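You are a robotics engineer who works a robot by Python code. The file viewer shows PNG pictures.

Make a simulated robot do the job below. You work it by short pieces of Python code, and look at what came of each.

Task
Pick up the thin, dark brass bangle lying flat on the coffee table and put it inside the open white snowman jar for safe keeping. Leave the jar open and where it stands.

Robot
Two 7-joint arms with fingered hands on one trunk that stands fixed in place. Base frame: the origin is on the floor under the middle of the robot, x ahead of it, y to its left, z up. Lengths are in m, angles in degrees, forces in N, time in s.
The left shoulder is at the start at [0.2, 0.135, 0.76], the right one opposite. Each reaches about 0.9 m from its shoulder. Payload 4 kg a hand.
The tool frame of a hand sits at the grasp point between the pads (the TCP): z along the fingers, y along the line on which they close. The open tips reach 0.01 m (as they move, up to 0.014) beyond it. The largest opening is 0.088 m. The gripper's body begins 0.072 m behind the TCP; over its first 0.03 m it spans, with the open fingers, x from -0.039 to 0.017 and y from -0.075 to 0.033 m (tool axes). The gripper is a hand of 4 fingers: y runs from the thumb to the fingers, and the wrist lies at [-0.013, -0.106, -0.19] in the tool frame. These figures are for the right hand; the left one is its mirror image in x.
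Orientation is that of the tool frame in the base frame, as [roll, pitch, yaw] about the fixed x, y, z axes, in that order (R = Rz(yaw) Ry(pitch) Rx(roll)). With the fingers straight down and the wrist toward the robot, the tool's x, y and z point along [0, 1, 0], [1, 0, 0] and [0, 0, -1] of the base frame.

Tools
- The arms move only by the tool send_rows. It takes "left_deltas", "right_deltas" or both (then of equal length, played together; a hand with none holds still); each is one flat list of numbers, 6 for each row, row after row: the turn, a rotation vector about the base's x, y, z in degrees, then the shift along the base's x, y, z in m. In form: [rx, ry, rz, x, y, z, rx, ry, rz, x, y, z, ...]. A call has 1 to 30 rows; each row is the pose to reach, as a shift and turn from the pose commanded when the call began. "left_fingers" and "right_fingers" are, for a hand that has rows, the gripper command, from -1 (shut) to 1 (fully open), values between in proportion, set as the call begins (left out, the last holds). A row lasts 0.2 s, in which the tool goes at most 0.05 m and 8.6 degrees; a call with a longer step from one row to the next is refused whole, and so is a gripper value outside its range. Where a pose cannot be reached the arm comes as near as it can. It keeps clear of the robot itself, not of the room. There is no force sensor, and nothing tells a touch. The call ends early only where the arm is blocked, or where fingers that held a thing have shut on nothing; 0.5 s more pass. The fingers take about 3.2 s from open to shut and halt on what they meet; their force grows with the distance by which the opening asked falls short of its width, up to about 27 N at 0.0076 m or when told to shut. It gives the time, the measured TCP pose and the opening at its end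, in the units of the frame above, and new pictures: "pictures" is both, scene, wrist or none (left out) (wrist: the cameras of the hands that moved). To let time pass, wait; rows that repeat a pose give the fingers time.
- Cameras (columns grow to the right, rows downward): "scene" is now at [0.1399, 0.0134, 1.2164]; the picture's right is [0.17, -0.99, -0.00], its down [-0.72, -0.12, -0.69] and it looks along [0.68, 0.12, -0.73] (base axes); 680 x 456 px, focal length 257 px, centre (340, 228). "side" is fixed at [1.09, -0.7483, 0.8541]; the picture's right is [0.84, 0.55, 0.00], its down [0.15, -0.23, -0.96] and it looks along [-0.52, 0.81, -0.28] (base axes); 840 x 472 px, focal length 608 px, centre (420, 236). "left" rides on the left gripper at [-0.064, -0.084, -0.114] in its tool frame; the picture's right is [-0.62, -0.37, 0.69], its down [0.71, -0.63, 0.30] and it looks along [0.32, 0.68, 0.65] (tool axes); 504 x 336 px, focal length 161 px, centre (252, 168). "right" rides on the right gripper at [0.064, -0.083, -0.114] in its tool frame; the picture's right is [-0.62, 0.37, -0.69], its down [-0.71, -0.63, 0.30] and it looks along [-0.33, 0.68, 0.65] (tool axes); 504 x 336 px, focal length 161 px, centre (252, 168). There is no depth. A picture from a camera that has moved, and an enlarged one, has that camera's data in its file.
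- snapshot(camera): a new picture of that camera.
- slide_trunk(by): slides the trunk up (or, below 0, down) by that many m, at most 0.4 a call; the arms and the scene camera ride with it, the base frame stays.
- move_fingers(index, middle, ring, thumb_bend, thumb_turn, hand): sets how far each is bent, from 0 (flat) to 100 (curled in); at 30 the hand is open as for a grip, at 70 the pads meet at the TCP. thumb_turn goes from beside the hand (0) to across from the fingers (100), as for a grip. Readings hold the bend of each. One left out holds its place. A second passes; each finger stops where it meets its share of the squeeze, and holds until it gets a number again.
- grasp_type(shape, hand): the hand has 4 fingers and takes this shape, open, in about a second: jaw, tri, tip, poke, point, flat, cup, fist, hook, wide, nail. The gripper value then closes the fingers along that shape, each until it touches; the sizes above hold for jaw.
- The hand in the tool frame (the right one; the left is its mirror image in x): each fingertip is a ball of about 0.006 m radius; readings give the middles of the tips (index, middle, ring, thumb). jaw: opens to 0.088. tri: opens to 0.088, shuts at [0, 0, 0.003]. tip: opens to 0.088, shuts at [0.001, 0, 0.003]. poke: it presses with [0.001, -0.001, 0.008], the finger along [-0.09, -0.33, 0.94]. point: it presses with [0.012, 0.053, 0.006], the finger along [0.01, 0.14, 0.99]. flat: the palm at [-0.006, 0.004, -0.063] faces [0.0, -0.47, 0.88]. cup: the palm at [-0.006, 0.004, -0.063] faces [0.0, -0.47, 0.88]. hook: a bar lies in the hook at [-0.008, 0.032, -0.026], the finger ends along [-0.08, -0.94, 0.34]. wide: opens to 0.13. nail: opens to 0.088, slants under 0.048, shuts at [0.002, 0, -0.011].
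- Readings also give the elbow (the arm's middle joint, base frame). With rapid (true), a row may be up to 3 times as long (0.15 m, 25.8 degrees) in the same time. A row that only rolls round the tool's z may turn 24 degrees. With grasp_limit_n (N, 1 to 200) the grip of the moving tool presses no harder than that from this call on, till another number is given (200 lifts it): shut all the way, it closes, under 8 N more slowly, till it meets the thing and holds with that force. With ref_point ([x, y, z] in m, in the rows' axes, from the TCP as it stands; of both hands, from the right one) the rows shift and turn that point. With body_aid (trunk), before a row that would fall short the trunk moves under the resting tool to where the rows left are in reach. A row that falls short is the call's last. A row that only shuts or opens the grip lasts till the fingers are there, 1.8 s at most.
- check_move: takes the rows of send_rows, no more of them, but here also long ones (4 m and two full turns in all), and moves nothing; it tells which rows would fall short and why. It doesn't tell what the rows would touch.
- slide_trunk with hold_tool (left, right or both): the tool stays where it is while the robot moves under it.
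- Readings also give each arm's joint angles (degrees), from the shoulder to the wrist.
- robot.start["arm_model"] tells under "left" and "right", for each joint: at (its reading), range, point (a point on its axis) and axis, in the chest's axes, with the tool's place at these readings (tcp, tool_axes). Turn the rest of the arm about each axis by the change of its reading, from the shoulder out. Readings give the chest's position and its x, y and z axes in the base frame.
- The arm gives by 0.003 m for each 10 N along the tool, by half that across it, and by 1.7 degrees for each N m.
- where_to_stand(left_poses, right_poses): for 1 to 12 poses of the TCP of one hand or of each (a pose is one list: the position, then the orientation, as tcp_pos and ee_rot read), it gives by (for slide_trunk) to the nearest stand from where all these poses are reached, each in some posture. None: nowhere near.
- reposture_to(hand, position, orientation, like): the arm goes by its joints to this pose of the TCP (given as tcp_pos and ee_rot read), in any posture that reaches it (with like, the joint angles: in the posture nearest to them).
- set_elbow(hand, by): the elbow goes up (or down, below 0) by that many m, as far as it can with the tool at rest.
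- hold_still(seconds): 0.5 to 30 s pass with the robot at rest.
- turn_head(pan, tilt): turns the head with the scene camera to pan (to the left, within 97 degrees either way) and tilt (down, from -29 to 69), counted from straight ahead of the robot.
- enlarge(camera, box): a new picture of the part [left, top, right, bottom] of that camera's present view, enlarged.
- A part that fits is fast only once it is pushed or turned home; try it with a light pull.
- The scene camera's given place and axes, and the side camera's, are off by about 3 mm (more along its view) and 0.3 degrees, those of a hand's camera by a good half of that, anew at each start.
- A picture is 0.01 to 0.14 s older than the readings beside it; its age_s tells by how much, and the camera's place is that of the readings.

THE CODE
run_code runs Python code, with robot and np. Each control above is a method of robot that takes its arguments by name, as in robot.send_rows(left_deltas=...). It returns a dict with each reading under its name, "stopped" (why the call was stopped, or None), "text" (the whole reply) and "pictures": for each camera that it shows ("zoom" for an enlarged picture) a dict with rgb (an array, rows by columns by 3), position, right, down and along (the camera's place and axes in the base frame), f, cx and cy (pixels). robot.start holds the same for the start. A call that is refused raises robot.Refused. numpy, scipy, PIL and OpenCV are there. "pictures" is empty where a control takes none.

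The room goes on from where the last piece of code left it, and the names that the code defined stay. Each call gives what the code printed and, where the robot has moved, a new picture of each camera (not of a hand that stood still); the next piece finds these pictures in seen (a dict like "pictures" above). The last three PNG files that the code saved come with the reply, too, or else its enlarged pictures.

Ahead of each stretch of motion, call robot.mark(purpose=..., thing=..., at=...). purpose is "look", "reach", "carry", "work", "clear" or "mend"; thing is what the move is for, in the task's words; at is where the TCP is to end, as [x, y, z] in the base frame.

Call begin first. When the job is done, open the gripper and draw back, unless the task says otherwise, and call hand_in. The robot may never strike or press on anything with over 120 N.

Request:
begin()

```text
The code runs in /workdir/runs/start0.
time_s: 0.0
left_tcp_pos: [0.5186, 0.181, 0.755]
left_ee_rot: [180.0, 0.1, 89.9]
left_grip_width: 0.0876
left_shape: jaw
left_bend: [30.0, 30.0, 30.0, 30.0, 97.0]
left_fingertips: [[-0.0045, 0.0491, 0.002], [0.0088, 0.0502, 0.0031], [0.0223, 0.0502, 0.0004], [-0.0007, -0.0495, 0.0007]]
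left_joint angles: [-5.8, -14.2, -18.2, 144.0, 14.8, 13.9, -26.6]
left_elbow: [0.1462, 0.1502, 1.1166]
right_tcp_pos: [0.4531, -0.2698, 0.7424]
right_ee_rot: [-179.9, 0.0, 90.0]
right_grip_width: 0.0876
right_shape: jaw
right_bend: [30.0, 30.0, 30.0, 30.0, 97.0]
right_fingertips: [[0.0046, 0.0496, 0.0018], [-0.0089, 0.0504, 0.0024], [-0.0223, 0.0505, 0.0007], [-0.0003, -0.0502, 0.0003]]
right_joint angles: [7.1, -16.9, -31.9, 146.9, 38.5, 22.8, -72.8]
right_elbow: [0.1217, -0.146, 1.1143]
trunk travel left (down, up): [-0.215, 0.555]
chest position: [0.1999, 0.0005, 0.7645]
chest axes: [[1.0, -0.0002, -0.0009], [0.0002, 1.0, 0.0], [0.0009, 0.0, 1.0]]
head pan, tilt: [9.7, 46.7]
at 0 s; pictures: scene, right, left, side
```

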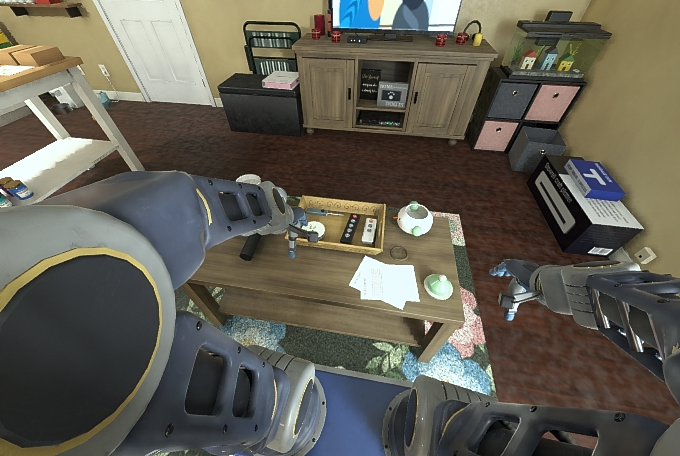

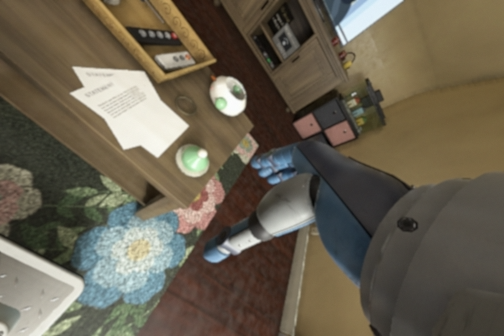

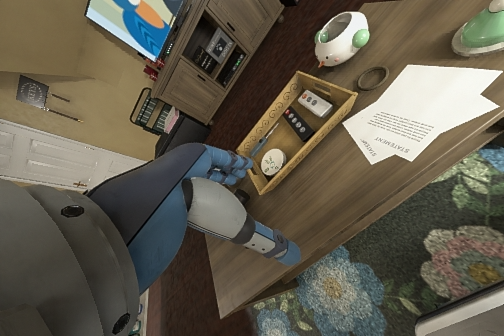

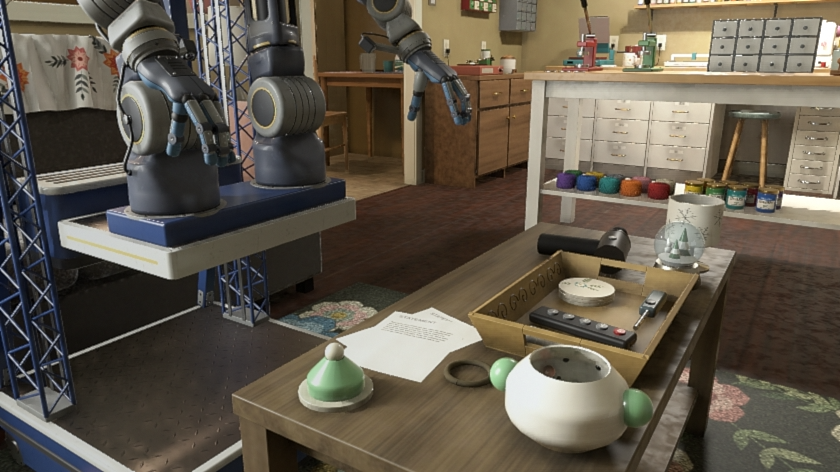

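```python
from PIL import Image
print(robot.start.keys())
P=robot.start['pictures']
for k,v in P.items():
    print(k,{a:b for a,b in v.items() if a!='rgb'})
z1=robot.enlarge(camera='side',box=[420,310,680,470])
z2=robot.enlarge(camera='scene',box=[370,190,460,280])
z3=robot.enlarge(camera='left',box=[300,0,420,110])
for z in (z1,z2,z3):
    v=z['pictures']['zoom'];print(v['rgb'].shape,{a:b for a,b in v.items() if a!='rgb'})
print(robot.start['arm_model'])
```

```text
dict_keys(['stopped', 'text', 'time_s', 'left_tcp_pos', 'left_ee_rot', 'left_grip_width', 'left_shape', 'left_bend', 'left_fingertips', 'left_joint angles', 'left_elbow', 'right_tcp_pos', 'right_ee_rot', 'right_grip_width', 'right_shape', 'right_bend', 'right_fingertips', 'right_joint angles', 'right_elbow', 'trunk travel left (down, up)', 'chest position', 'chest axes', 'head pan, tilt', 'pictures', 'arm_model'])
scene {'position': array([0.1399, 0.0134, 1.2164]), 'right': array([ 1.681e-01, -9.858e-01, -2.000e-04]), 'down': array([-0.718 , -0.1223, -0.6852]), 'along': array([ 0.6754,  0.1153, -0.7283]), 'f': 256.6, 'cx': 340.0, 'cy': 228.0, 'age_s': 0.044}
right {'position': array([ 0.3701, -0.2059,  0.8558]), 'right': array([ 0.3692, -0.6201,  0.6923]), 'down': array([-0.6306, -0.7143, -0.3036]), 'along': array([ 0.6828, -0.3244, -0.6547]), 'f': 160.8, 'cx': 252.0, 'cy': 168.0, 'age_s': 0.031}
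left {'position': array([0.4354, 0.1158, 0.8673]), 'right': array([-0.3704, -0.6187, -0.6928]), 'down': array([-0.6296,  0.7156, -0.3026]), 'along': array([ 0.683 ,  0.3242, -0.6546]), 'f': 160.8, 'cx': 252.0, 'cy': 168.0, 'age_s': 0.047}
side {'position': array([ 1.09  , -0.7483,  0.8541]), 'right': array([0.8383, 0.5452, 0.    ]), 'down': array([ 0.1509, -0.232 , -0.9609]), 'along': array([-0.5239,  0.8056, -0.2767]), 'f': 608.5, 'cx': 420.0, 'cy': 236.0, 'age_s': 0.041}
(472, 840, 3) {'position': array([ 1.09  , -0.7483,  0.8541]), 'right': array([0.8383, 0.5452, 0.    ]), 'down': array([ 0.1509, -0.232 , -0.9609]), 'along': array([-0.5239,  0.8056, -0.2767]), 'f': 1794.9, 'cx': 36.5, 'cy': -218.3, 'age_s': 0.041}
(456, 680, 3) {'position': array([0.1399, 0.0134, 1.2164]), 'right': array([ 1.681e-01, -9.858e-01, -2.000e-04]), 'down': array([-0.718 , -0.1223, -0.6852]), 'along': array([ 0.6754,  0.1153, -0.7283]), 'f': 1299.9, 'cx': -40.0, 'cy': 192.5, 'age_s': 0.044}
(336, 504, 3) {'position': array([0.4354, 0.1158, 0.8673]), 'right': array([-0.3704, -0.6187, -0.6928]), 'down': array([-0.6296,  0.7156, -0.3026]), 'along': array([ 0.683 ,  0.3242, -0.6546]), 'f': 491.2, 'cx': -77.9, 'cy': 513.2, 'age_s': 0.047}
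{'left': {'at': [-5.83, -14.22, -18.2, 143.96, 14.84, 13.86, -26.57], 'range': [[-124.0, 124.0], [-84.0, 118.0], [-147.0, 147.0], [2.0, 147.0], [-164.0, 164.0], [-115.0, 115.0], [-172.0, 172.0]], 'point': [[-0.0005, 0.135, -0.1545], [-0.0007, 0.135, -0.0045], [-0.0272, 0.1377, 0.1002], [-0.054, 0.1521, 0.3534], [0.0463, 0.1701, 0.3155], [0.2106, 0.1935, 0.1751], [0.2528, 0.1935, 0.1192]], 'axis': [[-0.0009, 0.0, 1.0], [0.1016, 0.9948, 0.0001], [0.2452, -0.025, -0.9691], [-0.2046, 0.9758, -0.0769], [-0.7558, -0.1076, 0.6459], [-0.3571, 0.8945, -0.2689], [-0.6023, -0.0005, 0.7983]], 'slides': [False, False, False, False, False, False, False], 'tcp': [0.3166, 0.181, -0.0147], 'tool_axes': [[-0.0001, 1.0, 0.0005], [1.0, 0.0001, 0.0006], [0.0006, 0.0005, -1.0]]}, 'right': {'at': [7.15, -16.92, -31.92, 146.95, 38.49, 22.85, -72.77], 'range': [[-124.0, 124.0], [-84.0, 118.0], [-147.0, 147.0], [2.0, 147.0], [-164.0, 164.0], [-115.0, 115.0], [-172.0, 172.0]], 'point': [[-0.0005, -0.135, -0.1545], [-0.0007, -0.135, -0.0045], [-0.032, -0.1311, 0.0989], [-0.0777, -0.1451, 0.3493], [0.0055, -0.2017, 0.3082], [0.1459, -0.2825, 0.1633], [0.1881, -0.2825, 0.1074]], 'axis': [[0.0009, 0.0, -1.0], [0.1244, 0.9922, 0.0001], [-0.2897, 0.0362, 0.9564], [0.6073, 0.7793, 0.1544], [0.6463, -0.3716, -0.6665], [0.7629, 0.2959, 0.5747], [0.6019, -0.0008, -0.7986]], 'slides': [False, False, False, False, False, False, False], 'tcp': [0.2519, -0.2701, -0.0265], 'tool_axes': [[0.0006, 1.0, -0.0005], [1.0, -0.0006, 0.0001], [0.0001, -0.0005, -1.0]]}}
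at 0 s; pictures: 002_zoom.png, 003_zoom.png, 004_zoom.png
```

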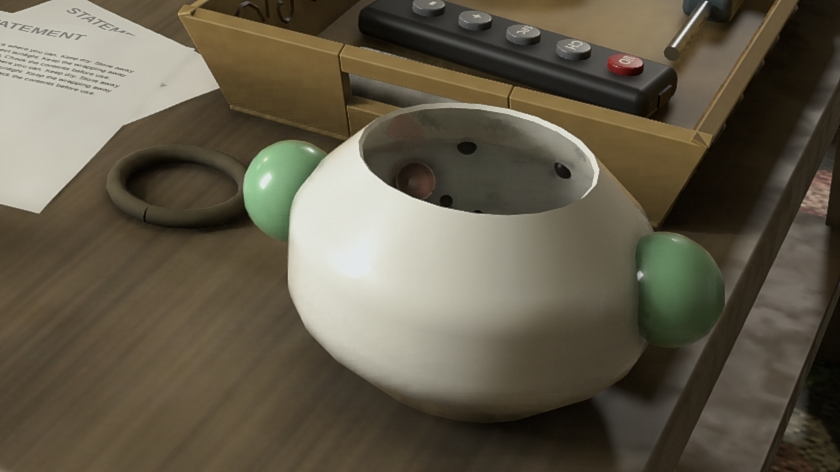

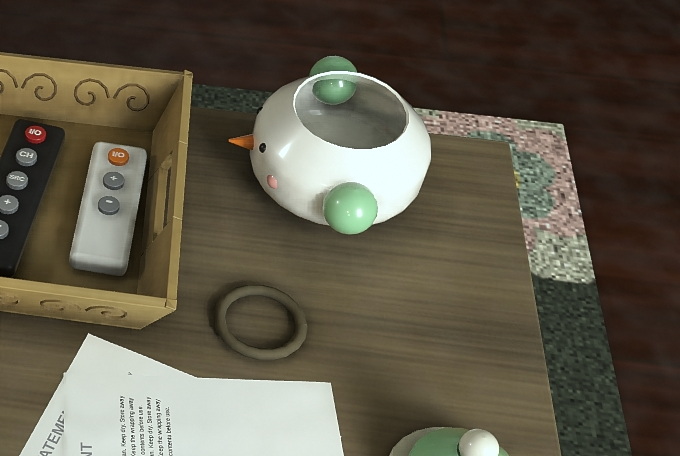

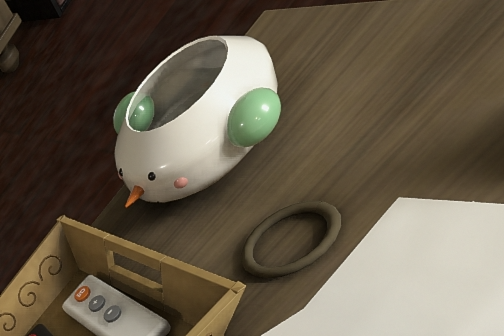

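```python
Z1,Z2,Z3=[z['pictures']['zoom'] for z in (z1,z2,z3)]
def ray(c,u,v):
    d=c['along']+c['right']*(u-c['cx'])/c['f']+c['down']*(v-c['cy'])/c['f']
    return np.array(c['position']),d/np.linalg.norm(d)
def tri(obs):
    A=np.zeros((3,3));b=np.zeros(3)
    for c,u,v in obs:
        o,d=ray(c,u,v);M=np.eye(3)-np.outer(d,d);A+=M;b+=M@o
    p=np.linalg.solve(A,b)
    return p,[round(float(np.linalg.norm(np.cross(p-ray(c,u,v)[0],ray(c,u,v)[1]))),4) for c,u,v in obs]
def proj(c,p):
    q=np.atleast_2d(p)-c['position']
    z=q@c['along']
    return np.stack([c['cx']+c['f']*(q@c['right'])/z,c['cy']+c['f']*(q@c['down'])/z],-1)
def onz(c,u,v,z):
    o,d=ray(c,u,v);return o+d*(z-o[2])/d[2]
print('bangle',tri([(Z1,181,185),(Z2,261,321),(Z3,292,239)]))
print('mouth',tri([(Z1,479,158),(Z2,351,110),(Z3,177,84)]))
print('paper corner',tri([(Z1,39,213),(Z2,331,383),(Z3,398,198)]))
print('ear',tri([(Z1,292,190),(Z2,350,208),(Z3,254,117)]))
print('tray corner',tri([(Z1,180,10),(Z2,176,308),(Z3,244,285)]))
b1=robot.enlarge(camera='side',box=[435,345,505,400])['pictures']['zoom']
b2=robot.enlarge(camera='scene',box=[380,240,416,264])['pictures']['zoom']
b3=robot.enlarge(camera='left',box=[345,58,405,98])['pictures']['zoom']
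```

```text
bangle (array([ 0.74872486, -0.10563049,  0.45682312]), [0.0007, 0.0039, 0.0044])
mouth (array([ 0.90037679, -0.15899452,  0.53718937]), [0.001, 0.0032, 0.0042])
paper corner (array([ 0.70557441, -0.15503148,  0.45291466]), [0.0001, 0.0031, 0.0031])
ear (array([ 0.8286109 , -0.16237693,  0.50455419]), [0.0002, 0.0033, 0.0034])
tray corner (array([ 0.71065153, -0.03889648,  0.50834901]), [0.0006, 0.0025, 0.0029])
at 0 s; pictures: 005_zoom.png, 006_zoom.png, 007_zoom.png
```

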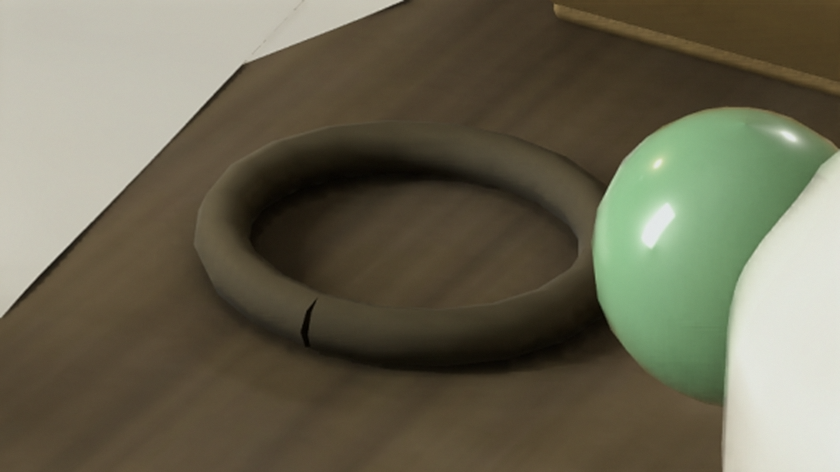

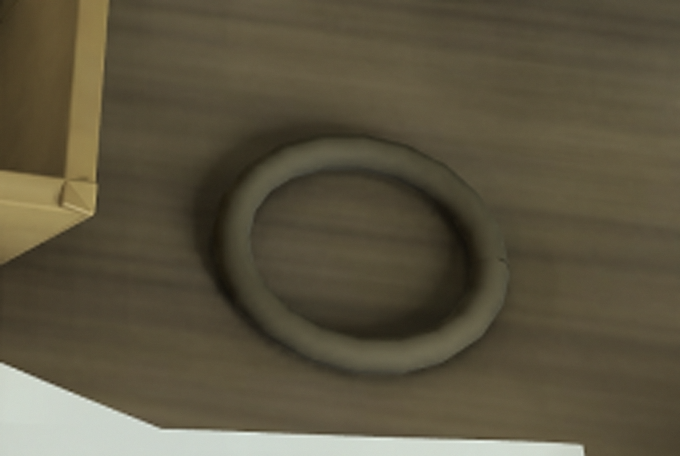

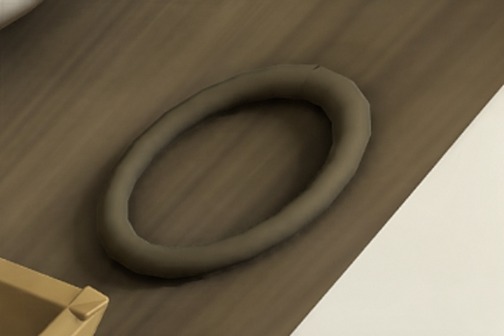

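```python
def circ(pts):
    pts=np.array(pts)[:,:2]
    A=np.c_[2*pts,np.ones(len(pts))];s=np.linalg.lstsq(A,(pts**2).sum(1),rcond=None)[0]
    r=np.sqrt(s[2]+s[:2]@s[:2]);return s[:2].round(4),round(r,4),(np.linalg.norm(pts-s[:2],axis=1)-r).round(4)
zc=0.4565
print('side outer',circ([onz(b1,u,v,zc) for u,v in [(195,242),(240,160),(400,121),(560,158),(215,293),(308,346),(440,367),(560,345)]]))
print('side inner',circ([onz(b1,u,v,zc) for u,v in [(251,240),(290,285),(420,308),(540,288),(579,248),(420,172)]]))
print('scene outer',circ([onz(b2,u,v,zc) for u,v in [(219,240),(250,170),(340,137),(440,162),(508,262),(480,335),(385,373),(275,335)]]))
print('scene inner',circ([onz(b2,u,v,zc) for u,v in [(251,240),(275,188),(340,170),(430,195),(472,265),(440,325),(380,339),(290,310)]]))
print('left outer',circ([onz(b3,u,v,zc) for u,v in [(103,215),(130,145),(210,85),(300,64),(370,110),(345,185),(260,250),(160,277)]]))
print('left inner',circ([onz(b3,u,v,zc) for u,v in [(129,210),(160,155),(230,110),(300,96),(333,130),(305,185),(240,230),(165,246)]]))
zm=0.537
print('mouth side',circ([onz(Z1,u,v,zm) for u,v in [(360,145),(390,113),(460,102),(550,120),(599,172),(575,203),(500,214),(400,191)]]))
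print('mouth side in',circ([onz(Z1,u,v,zm) for u,v in [(364,145),(392,117),(460,107),(550,124),(594,172),(573,201),(500,212),(402,189)]]))
print('mouth scene',circ([onz(Z2,u,v,zm) for u,v in [(293,102),(310,78),(345,71),(390,88),(409,120),(395,143),(360,149),(312,132)]]))
print('mouth left',circ([onz(Z3,u,v,zm) for u,v in [(126,115),(145,75),(185,45),(215,36),(228,50),(210,90),(170,122),(140,132)]]))
R0=P['right']
zr=robot.enlarge(camera='right',box=[160,65,260,130])['pictures']['zoom']
for n,c,u,v,z in [('tray top near corner',Z2,176,308,.508),('tray top far',Z2,190,73,.508),('tray base',Z2,138,329,.452),('paper',Z2,331,383,.452),('paper',Z2,196,377,.452),('paper',Z2,88,334,.452),('lidtop',Z2,479,445,.51)]:
    print(n,onz(c,u,v,z).round(3))
print('nose',tri([(Z2,229,141),(Z3,125,207)]))
print('far ear',tri([(Z1,668,290),(Z2,333,80),(Z3,134,114)]))
```

```text
side outer (array([ 0.7508, -0.1041]), np.float64(0.037), array([-0.0017,  0.0003,  0.0018, -0.0015, -0.0003,  0.0006,  0.0011,
       -0.0006]))
side inner (array([ 0.7494, -0.105 ]), np.float64(0.0236), array([ 0.0014,  0.0006, -0.0026, -0.    ,  0.002 , -0.0018]))
scene outer (array([ 0.7537, -0.1062]), np.float64(0.0338), array([-0.0005, -0.0005,  0.0003,  0.0008, -0.0007, -0.0007,  0.0009,
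        0.0002]))
scene inner (array([ 0.7532, -0.1057]), np.float64(0.0252), array([ 0.0001,  0.0005, -0.0007,  0.0001,  0.0001,  0.0003, -0.0004,
       -0.    ]))
left outer (array([ 0.746 , -0.1043]), np.float64(0.0341), array([-0.0019,  0.0005,  0.0009, -0.0001, -0.0007,  0.    ,  0.    ,
        0.0012]))
left inner (array([ 0.7454, -0.1037]), np.float64(0.0242), array([ 0.001 , -0.0007, -0.0012,  0.001 ,  0.0008, -0.0006, -0.0011,
        0.0007]))
mouth side (array([ 0.8996, -0.1547]), np.float64(0.0435), array([-0.0001, -0.0004,  0.0001,  0.0006, -0.0008,  0.0003, -0.0001,
        0.0004]))
mouth side in (array([ 0.9001, -0.1558]), np.float64(0.0413), array([ 0.0006, -0.0002, -0.0009,  0.001 , -0.0005,  0.0004, -0.0005,
        0.0001]))
mouth scene (array([ 0.9063, -0.1588]), np.float64(0.0434), array([ 0.0003,  0.    ,  0.0007, -0.0009, -0.0003,  0.0011, -0.0002,
       -0.0008]))
mouth left (array([ 0.8978, -0.1571]), np.float64(0.0441), array([-0.0016,  0.0028, -0.0011, -0.001 , -0.0006,  0.002 , -0.0002,
       -0.0007]))
tray top near corner [ 0.714 -0.04   0.508]
tray top far [ 0.961 -0.038  0.508]
tray base [ 0.735 -0.018  0.452]
paper [ 0.71  -0.156  0.452]
paper [ 0.699 -0.062  0.452]
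paper [0.724 0.018 0.452]
lidtop [ 0.634 -0.234  0.51 ]
nose (array([ 0.9028764 , -0.07411482,  0.48901212]), [0.0023, 0.0023])
far ear (array([ 0.97148997, -0.15405292,  0.50424115]), [0.0003, 0.0032, 0.003])
at 0 s; pictures: 008_zoom.png
```

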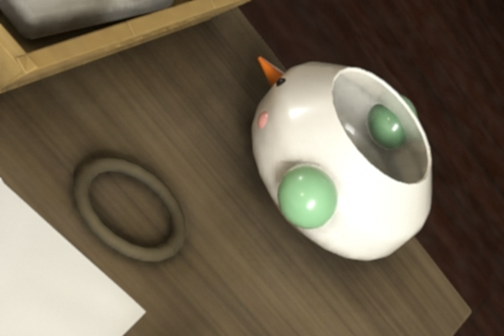

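```python
from scipy.spatial.transform import Rotation as Rot, Slerp
print('right cam outer',circ([onz(zr,u,v,zc) for u,v in [(75,192),(85,165),(110,157),(150,173),(180,210),(185,238),(160,261),(110,245)]]))
print('right cam mouth',circ([onz(zr,u,v,zm) for u,v in [(332,90),(348,67),(385,83),(420,125),(431,165),(412,183),(375,165),(343,125)]]))
print('bangle4',tri([(Z1,181,185),(Z2,261,321),(Z3,292,239),(zr,130,209)]))
print('paper4',tri([(Z1,39,213),(Z2,331,383),(Z3,398,198),(zr,146,311)]))
def Rof(e): return Rot.from_euler('xyz',e,degrees=True)
Rdown=Rof([180,0,90])
def Rt(yaw,tilt): # tilt>0: tool y dips, wrist comes up
    return Rot.from_euler('z',yaw,degrees=True)*Rot.from_euler('y',tilt,degrees=True)*Rdown
cur_p=np.array(robot.start['right_tcp_pos']);cur_R=Rof(robot.start['right_ee_rot'])
def rows_of(poses,p0=None,R0=None):
    p0=cur_p if p0 is None else p0;R0=cur_R if R0 is None else R0
    out=[]
    for p,R in poses:
        out+=list((R*R0.inv()).as_rotvec(degrees=True))+list(np.array(p)-p0)
    return [float(x) for x in out]
for tilt in (15,20,25):
    poses=[([0.721,-0.098,0.51],Rt(-15,0)),([0.721,-0.098,0.45],Rt(-15,0)),([0.73,-0.1,0.58],Rt(-15,0)),([0.875,-0.15,0.58],Rt(-15,tilt)),([0.89,-0.15,0.49],Rt(-15,tilt))]
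    print(tilt,robot.check_move(right_deltas=rows_of(poses))['text'])
h=robot.enlarge(camera='side',box=[100,20,300,180])
```

```text
right cam outer (array([ 0.7482, -0.1057]), np.float64(0.0338), array([-0.0003, -0.0006,  0.0005,  0.0006, -0.0006, -0.0003,  0.0004,
        0.0003]))
right cam mouth (array([ 0.9012, -0.1575]), np.float64(0.0427), array([ 0.0005,  0.0007, -0.0008, -0.0003,  0.0007,  0.0002, -0.0006,
       -0.0004]))
bangle4 (array([ 0.74826884, -0.10526028,  0.45657104]), [0.0009, 0.0044, 0.0039, 0.0013])
paper4 (array([ 0.7055174 , -0.15516609,  0.45273061]), [0.0002, 0.0032, 0.0029, 0.0005])
15 right hand would fall short: row 1 (row 1: joint 4 at its end (1 is at the shoulder); short by 0.382 m and 14.0 degrees; another posture of the arm reaches the last pose; with body_aid the robot looks for a place from which the rows are in reach)
right fingertips at the last pose, as now bent (base frame): [[0.936, -0.158, 0.474], [0.933, -0.172, 0.473], [0.93, -0.185, 0.476], [0.843, -0.138, 0.5]]
20 right hand would fall short: row 1 (row 1: joint 4 at its end (1 is at the shoulder); short by 0.382 m and 14.0 degrees; another posture of the arm reaches the last pose; with body_aid the robot looks for a place from which the rows are in reach)
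right fingertips at the last pose, as now bent (base frame): [[0.935, -0.158, 0.47], [0.932, -0.171, 0.469], [0.929, -0.185, 0.471], [0.844, -0.138, 0.505]]
25 right hand would fall short: row 1 (row 1: joint 4 at its end (1 is at the shoulder); short by 0.382 m and 14.0 degrees; another posture of the arm reaches the last pose; with body_aid the robot looks for a place from which the rows are in reach)
right fingertips at the last pose, as now bent (base frame): [[0.933, -0.157, 0.466], [0.93, -0.171, 0.465], [0.927, -0.185, 0.467], [0.845, -0.139, 0.509]]
at 0 s; pictures: scene, side, 012_zoom.png
```

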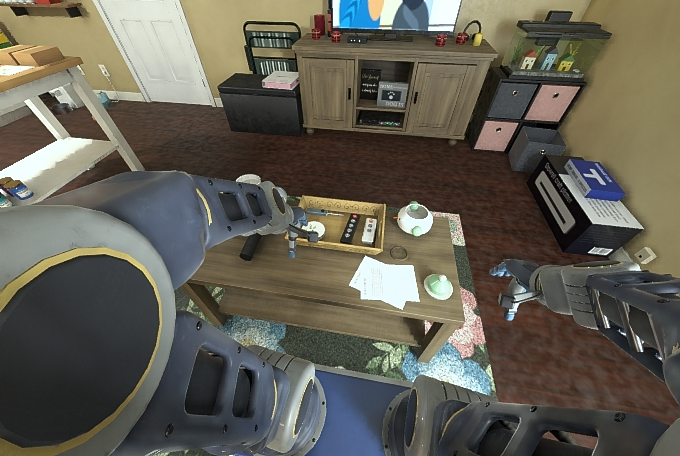

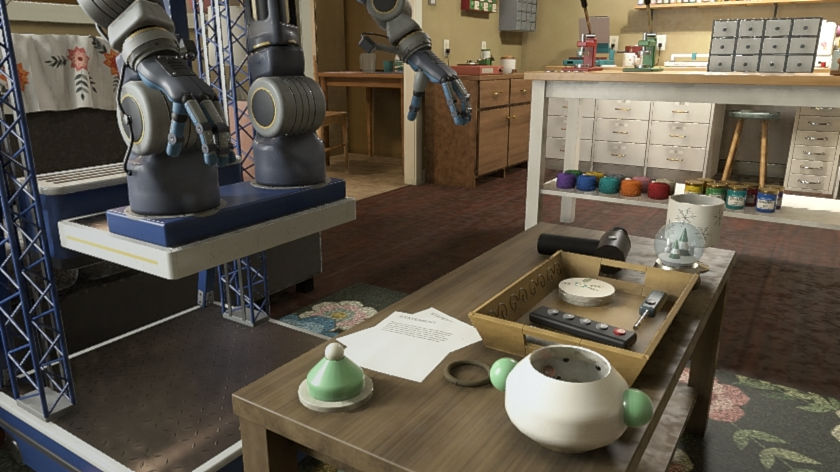

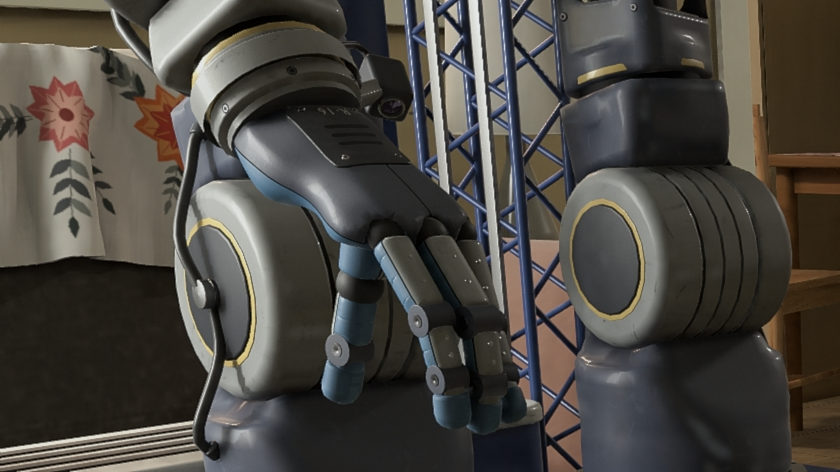

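```python
def bez(ps,t):
    ps=[np.array(p,float) for p in ps]
    while len(ps)>1: ps=[a*(1-t)+b*t for a,b in zip(ps[:-1],ps[1:])]
    return ps[0]
def path(ctrl,Ra,Rb,n,ease=True):
    tt=np.linspace(0,1,400);pp=np.array([bez(ctrl,t) for t in tt])
    s=np.r_[0,np.cumsum(np.linalg.norm(np.diff(pp,axis=0),axis=1))];s/=s[-1]
    sl=Slerp([0,1],Rot.concatenate([Ra,Rb]));out=[]
    for i in range(1,n+1):
        u=i/n
        if ease: u=0.4*u+0.6*(3*u*u-2*u**3)
        u=min(u,1)
        out.append((bez(ctrl,np.interp(u,s,tt)),sl(u)))
    return out
YAW=-15
C=np.array([0.7483,-0.1052,0.4565])
ydir=Rt(YAW,0).apply([0,1,0]);xdir=Rt(YAW,0).apply([1,0,0])
G=C-0.0295*ydir
pre=G-0.002*xdir;pre[2]=0.495
app=path([cur_p,cur_p+[0.16,0.05,0],pre+[0,0,0.17],pre],cur_R,Rt(YAW,0),14)
print(np.linalg.norm(np.diff([cur_p]+[p for p,_ in app],axis=0),axis=1).round(3))
for tilt in (15,20,25):
    poses=app+[([0.721,-0.098,0.45],Rt(-15,0)),([0.73,-0.1,0.58],Rt(-15,0)),([0.875,-0.15,0.58],Rt(-15,tilt)),([0.89,-0.15,0.49],Rt(-15,tilt))]
    print(tilt,robot.check_move(right_deltas=rows_of(poses))['text'])
```

```text
[0.017 0.024 0.03  0.035 0.038 0.041 0.042 0.042 0.041 0.038 0.035 0.03
 0.024 0.017]
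15 every row is in reach
right fingertips at the last pose, as now bent (base frame): [[0.936, -0.158, 0.474], [0.933, -0.172, 0.473], [0.93, -0.185, 0.476], [0.843, -0.138, 0.5]]
20 every row is in reach
right fingertips at the last pose, as now bent (base frame): [[0.935, -0.158, 0.47], [0.932, -0.171, 0.469], [0.929, -0.185, 0.471], [0.844, -0.138, 0.505]]
25 every row is in reach
right fingertips at the last pose, as now bent (base frame): [[0.933, -0.157, 0.466], [0.93, -0.171, 0.465], [0.927, -0.185, 0.467], [0.845, -0.139, 0.509]]
at 0 s; pictures: scene, side
```

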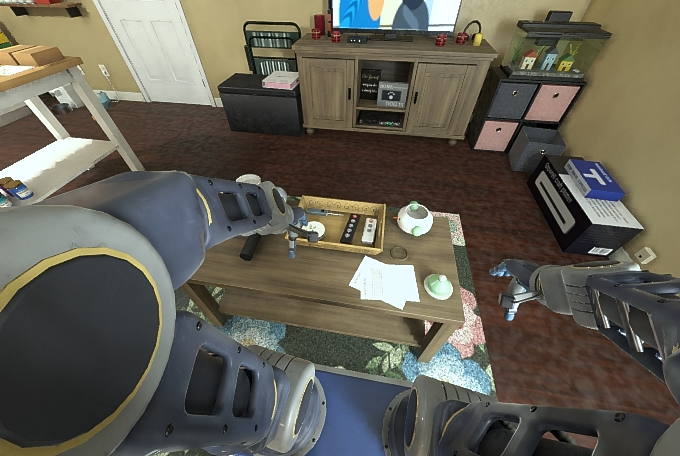

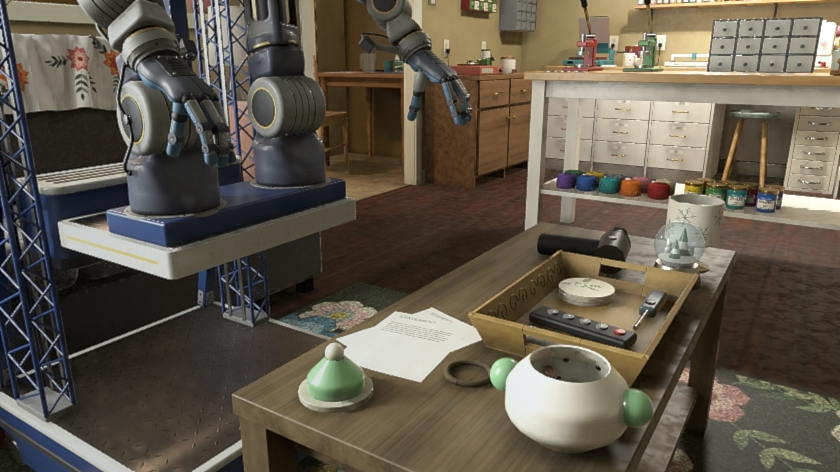

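```python
def show(r):
    print(r['stopped'],{k:v for k,v in r.items() if k.startswith('right') or k in('time_s','chest position')})
def go(poses,**kw):
    global cur_p,cur_R,last
    r=robot.send_rows(right_deltas=rows_of(poses),**kw)
    cur_p,cur_R=np.array(poses[-1][0],float),poses[-1][1];last=r;show(r);return r
robot.mark(purpose='reach',thing='brass bangle',at=[float(pre[0]),float(pre[1]),0.452])
r=robot.grasp_type(shape='nail',hand='right');show(r)
r=go(app,right_fingers=-0.55,pictures='both')
h1=robot.enlarge(camera='side',box=[330,220,570,400])['pictures']['zoom']
h2=robot.enlarge(camera='right',box=[150,120,330,260])['pictures']['zoom']
h3=robot.enlarge(camera='scene',box=[360,210,450,290])['pictures']['zoom']
```

```text
None {'time_s': 0.9, 'right_tcp_pos': [0.453, -0.2694, 0.742], 'right_ee_rot': [-179.8, 0.0, 89.9], 'right_grip_width': 0.0882, 'right_shape': 'nail', 'right_bend': [31.0, 90.0, 93.0, 33.0, 97.0], 'right_fingertips': [[0.0004, 0.0491, 0.002], [-0.007, -0.0033, -0.0354], [-0.0211, -0.0061, -0.0431], [-0.0003, -0.0502, 0.0003]], 'right_joint angles': [7.2, -16.9, -31.8, 147.0, 38.4, 22.8, -72.6], 'right_elbow': [0.1217, -0.146, 1.1143], 'chest position': [0.1999, 0.0006, 0.7645]}
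None {'time_s': 4.1, 'right_tcp_pos': [0.7185, -0.0996, 0.4956], 'right_ee_rot': [-179.9, 0.0, 75.2], 'right_grip_width': 0.0191, 'right_shape': 'nail', 'right_bend': [71.0, 93.0, 95.0, 50.0, 100.0], 'right_fingertips': [[0.0022, 0.0154, -0.0103], [-0.0077, -0.0026, -0.0393], [-0.0208, -0.0051, -0.0464], [0.0018, -0.0158, -0.0121]], 'right_joint angles': [3.5, 48.1, 12.9, 116.3, 45.1, -28.1, -31.3], 'right_elbow': [0.494, -0.1463, 0.9753], "right joints allow a turn about the tool's z of": [320.0, -230.0], 'chest position': [0.2002, 0.0006, 0.7644]}
at 4 s; pictures: scene, right, side, 020_zoom.png, 021_zoom.png, 022_zoom.png
```

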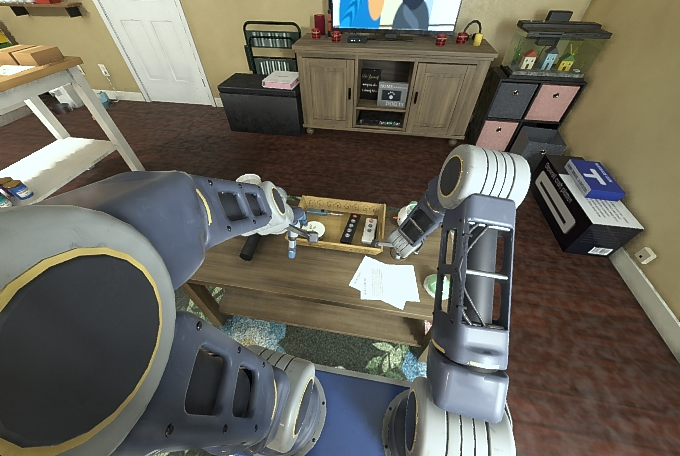

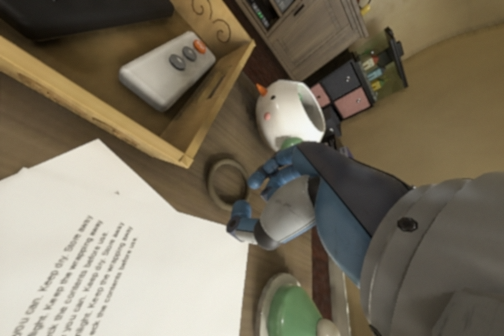

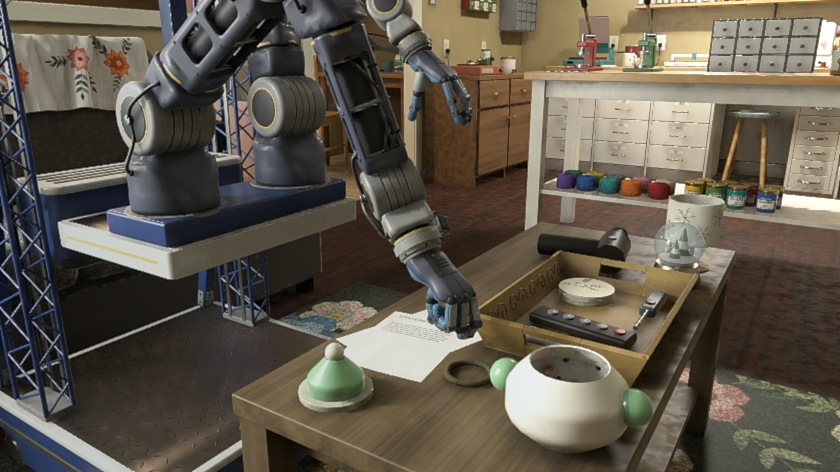

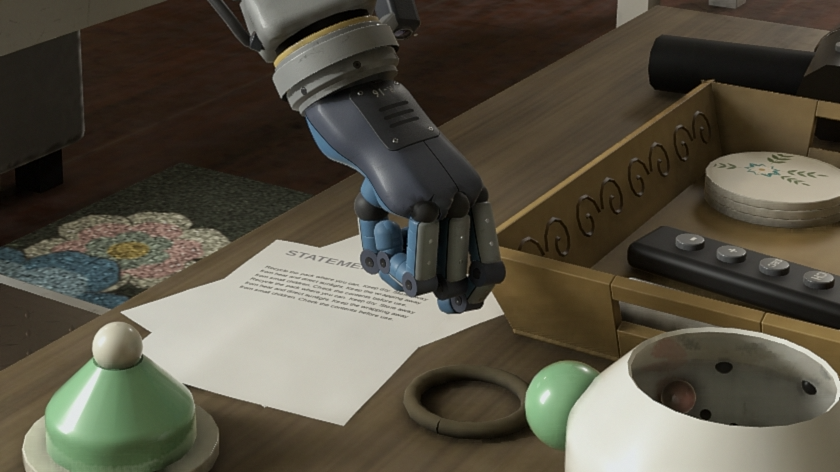

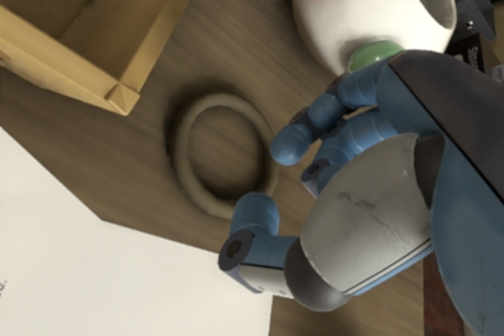

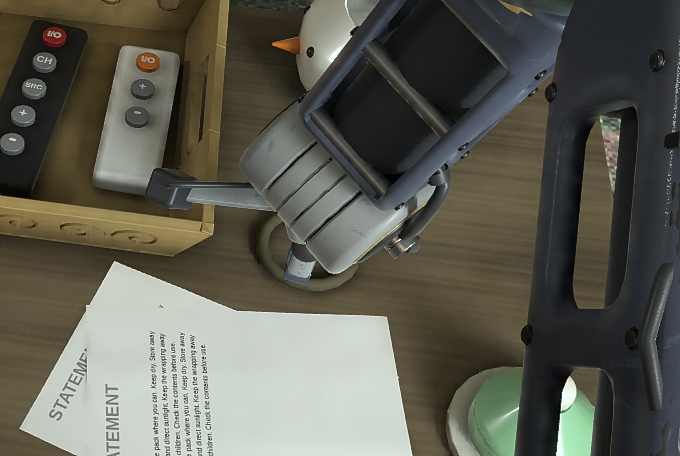

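```python
import cv2
def tcp(r): return np.array(r['right_tcp_pos']),Rof(r['right_ee_rot'])
def ring(c,r,R=None,n=60):
    a=np.linspace(0,2*np.pi,n,endpoint=False);q=np.c_[r*np.cos(a),r*np.sin(a),0*a]
    return np.array(c)+(q if R is None else R.apply(q))
def overlay(c,sets,name,sc=2):
    im=cv2.resize(np.ascontiguousarray(c['rgb']).astype(np.uint8),None,fx=sc,fy=sc,interpolation=cv2.INTER_CUBIC)
    for pts,col in sets:
        for u,v in proj(c,pts): cv2.circle(im,(int(round(u*sc)),int(round(v*sc))),2,col,-1)
    Image.fromarray(im).save(name)
p,R=tcp(last);tips=p+R.apply(last['right_fingertips'])
h4=robot.enlarge(camera='side',box=[405,275,525,395])['pictures']['zoom']
h5=robot.enlarge(camera='left',box=[340,10,480,110])['pictures']['zoom']
h6=robot.enlarge(camera='right',box=[170,140,320,250])['pictures']['zoom']
S=[(ring(C,0.0295),(255,0,0)),(tips,(255,255,0)),(p,(0,255,0)),(np.array([[0.7055,-0.1552,0.4527]]),(255,0,255))]
overlay(h6,S,'a.png');overlay(h4,S,'b.png');overlay(h5,S,'c.png')
print('paper corner',tri([(Z1,39,213),(Z3,398,198),(zr,146,311)]))
print('paper notch',tri([(b1,245,63),(Z3,306,306),(h2,103,220),(zr,3,181)]))
print('tray corner',tri([(Z1,180,10),(Z3,244,285),(h2,126,113)]))
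```

```text
paper corner (array([ 0.70447268, -0.15466265,  0.45187563]), [0.0008, 0.0015, 0.0012])
paper notch (array([ 0.69401039, -0.06219971,  0.45271881]), [0.0004, 0.0028, 0.0023, 0.0008])
tray corner (array([ 0.70979643, -0.03798744,  0.50767416]), [0.001, 0.0018, 0.001])
at 4 s; pictures: a.png, b.png, c.png
```

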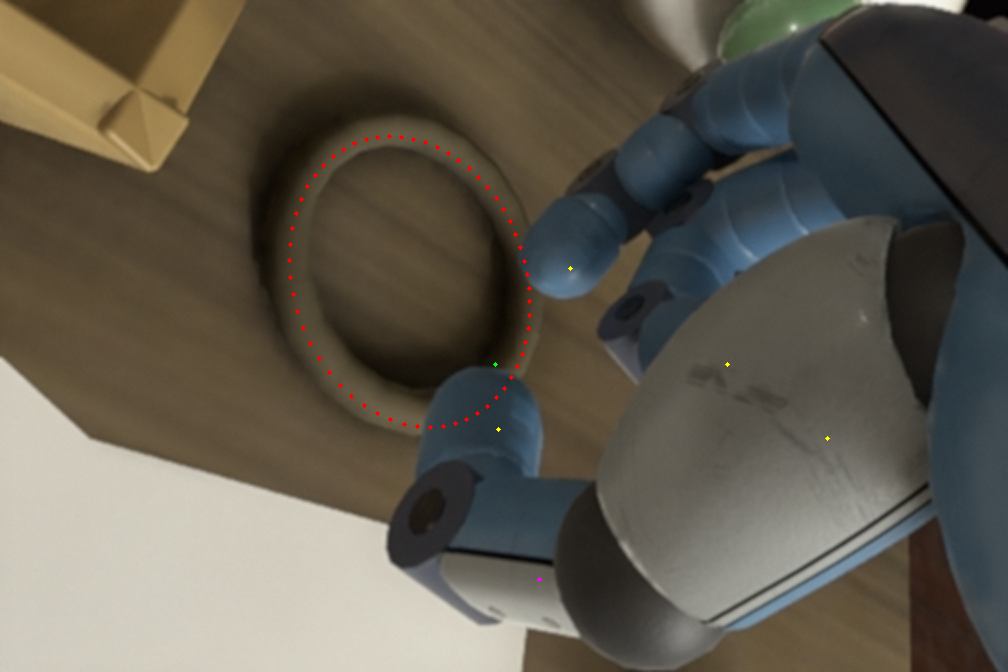

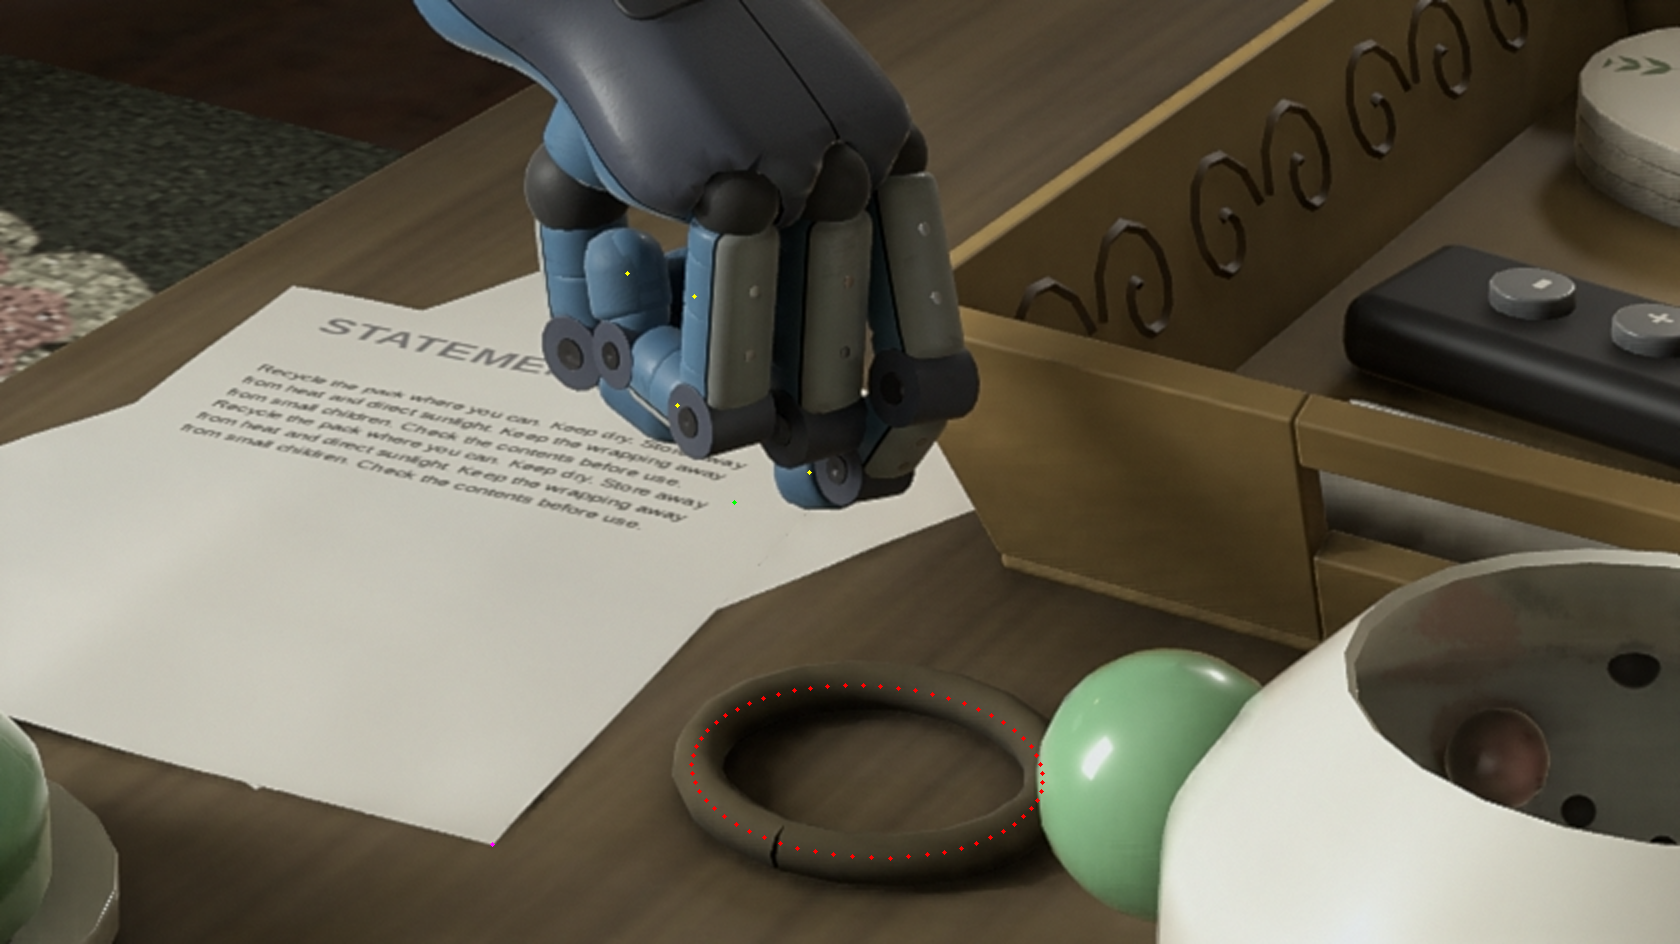

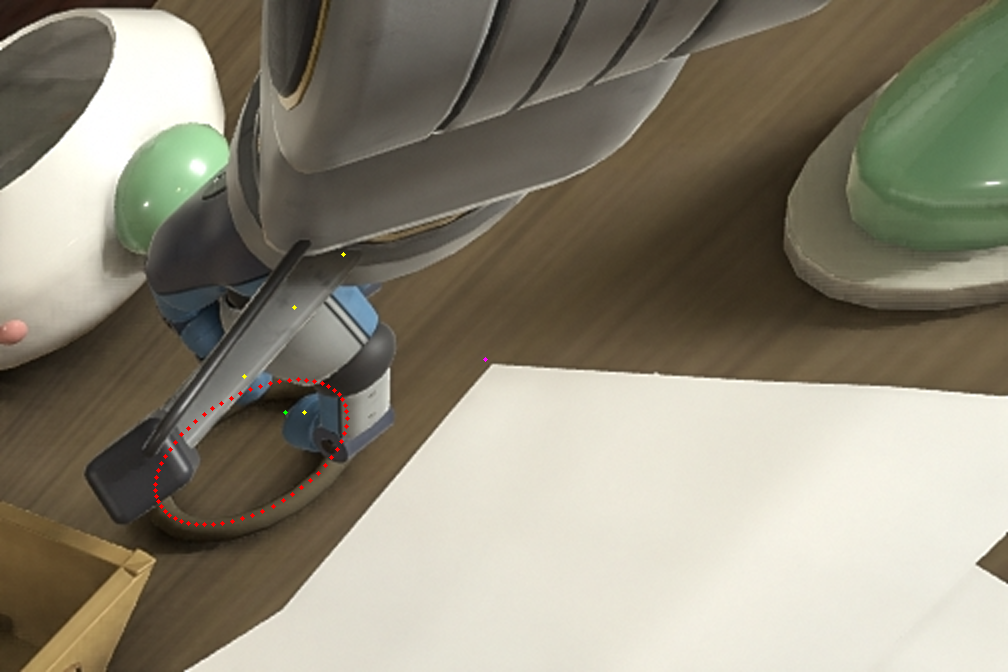

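```python
g=pre.copy();g[0]+=0.0005;g[2]=0.446
Rg=Rt(YAW,0)
dn=[(np.r_[g[:2],z],Rg) for z in (0.480,0.465,0.455,0.449,0.446)]
r=go(dn)
r=go([(g,Rg)],right_fingers=-1,grasp_limit_n=5,pictures='both')
h4=robot.enlarge(camera='side',box=[405,295,525,405])['pictures']['zoom']
h6=robot.enlarge(camera='right',box=[190,130,340,240])['pictures']['zoom']
```

```text
None {'time_s': 6.0, 'right_tcp_pos': [0.7198, -0.1009, 0.4459], 'right_ee_rot': [-179.9, -0.1, 75.2], 'right_grip_width': 0.0214, 'right_shape': 'nail', 'right_bend': [71.0, 93.0, 95.0, 50.0, 100.0], 'right_fingertips': [[0.0018, 0.0164, -0.0101], [-0.0077, -0.0026, -0.0393], [-0.0208, -0.0051, -0.0464], [0.0018, -0.0158, -0.0121]], 'right_joint angles': [5.6, 56.3, 15.0, 113.5, 39.7, -33.1, -28.3], 'right_elbow': [0.5229, -0.1568, 0.9294], "right joints allow a turn about the tool's z of": [320.0, -230.0], 'chest position': [0.2002, 0.0006, 0.7646]}
None {'time_s': 7.9, 'right_tcp_pos': [0.7199, -0.1007, 0.4463], 'right_ee_rot': [-180.0, -0.1, 75.2], 'right_grip_width': 0.0022, 'right_shape': 'nail', 'right_bend': [76.0, 97.0, 98.0, 50.0, 100.0], 'right_fingertips': [[0.0023, 0.0041, -0.0102], [-0.0071, -0.0028, -0.0451], [-0.0207, -0.0046, -0.0494], [0.0014, -0.0118, -0.0114]], 'right_joint angles': [5.6, 56.2, 15.0, 113.5, 39.7, -33.0, -28.3], 'right_elbow': [0.5229, -0.1568, 0.9294], "right joints allow a turn about the tool's z of": [320.0, -230.0], 'chest position': [0.2002, 0.0006, 0.7646]}
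at 8 s; pictures: scene, right, side, 029_zoom.png, 030_zoom.png
```

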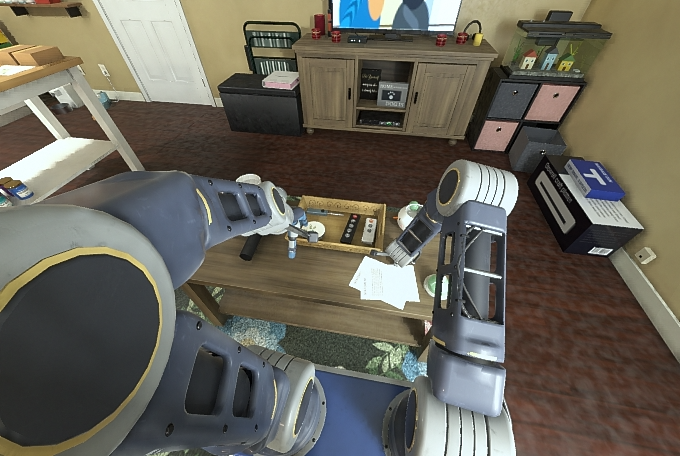

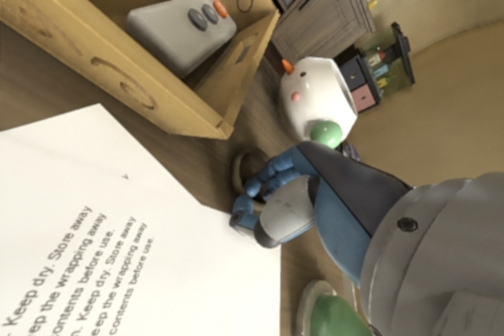

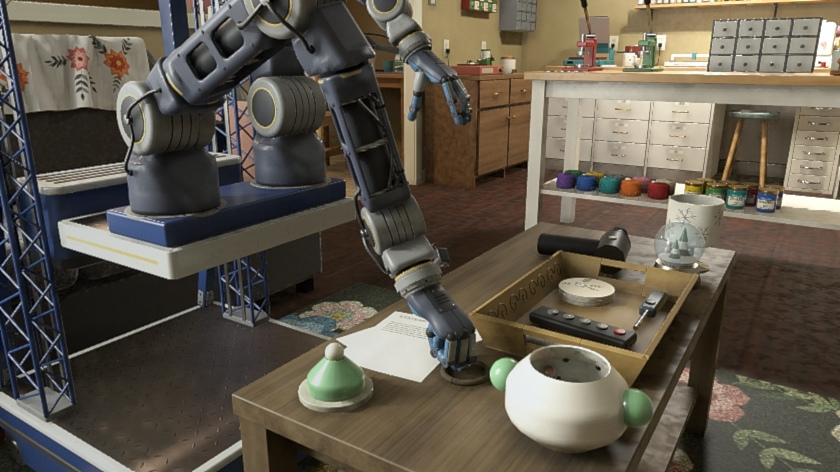

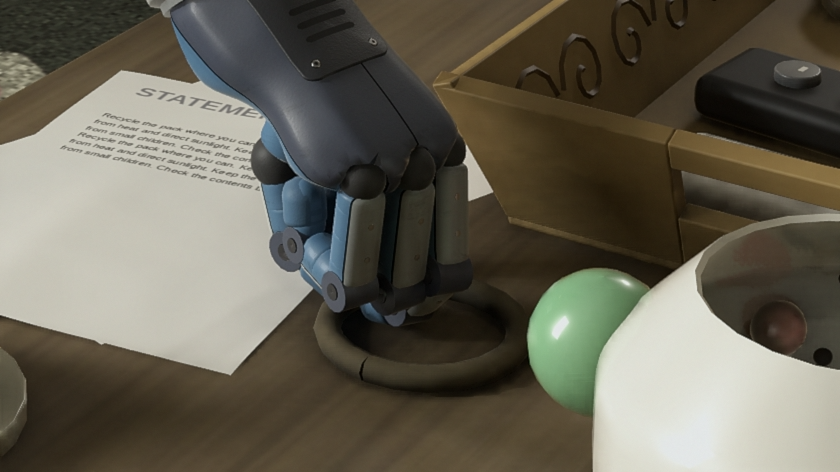

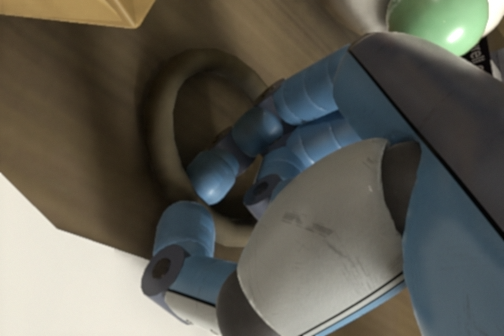

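```python
p,R=tcp(last);tips=p+R.apply(last['right_fingertips']);print(tips)
h7=robot.enlarge(camera='right',box=[215,160,299,216])['pictures']['zoom']
h8=robot.enlarge(camera='left',box=[340,50,424,106])['pictures']['zoom']
C2=C-0.004*ydir
S=[(ring(C2,0.0295),(255,0,0)),(tips[[0,3]],(255,255,0))]
def bright(c,g=0.6):
    d=dict(c);d['rgb']=(255*(c['rgb']/255.)**g).astype(np.uint8);return d
overlay(bright(h7),S,'a.png');overlay(bright(h4),S,'b.png');overlay(bright(h8),S,'c.png')
```

```text
[[ 0.72444695 -0.09954085  0.456504  ]
 [ 0.71535913 -0.10692529  0.49138754]
 [ 0.71014287 -0.11962152  0.4956638 ]
 [ 0.70884402 -0.09635143  0.45770243]]
at 8 s; pictures: a.png, b.png, c.png
```

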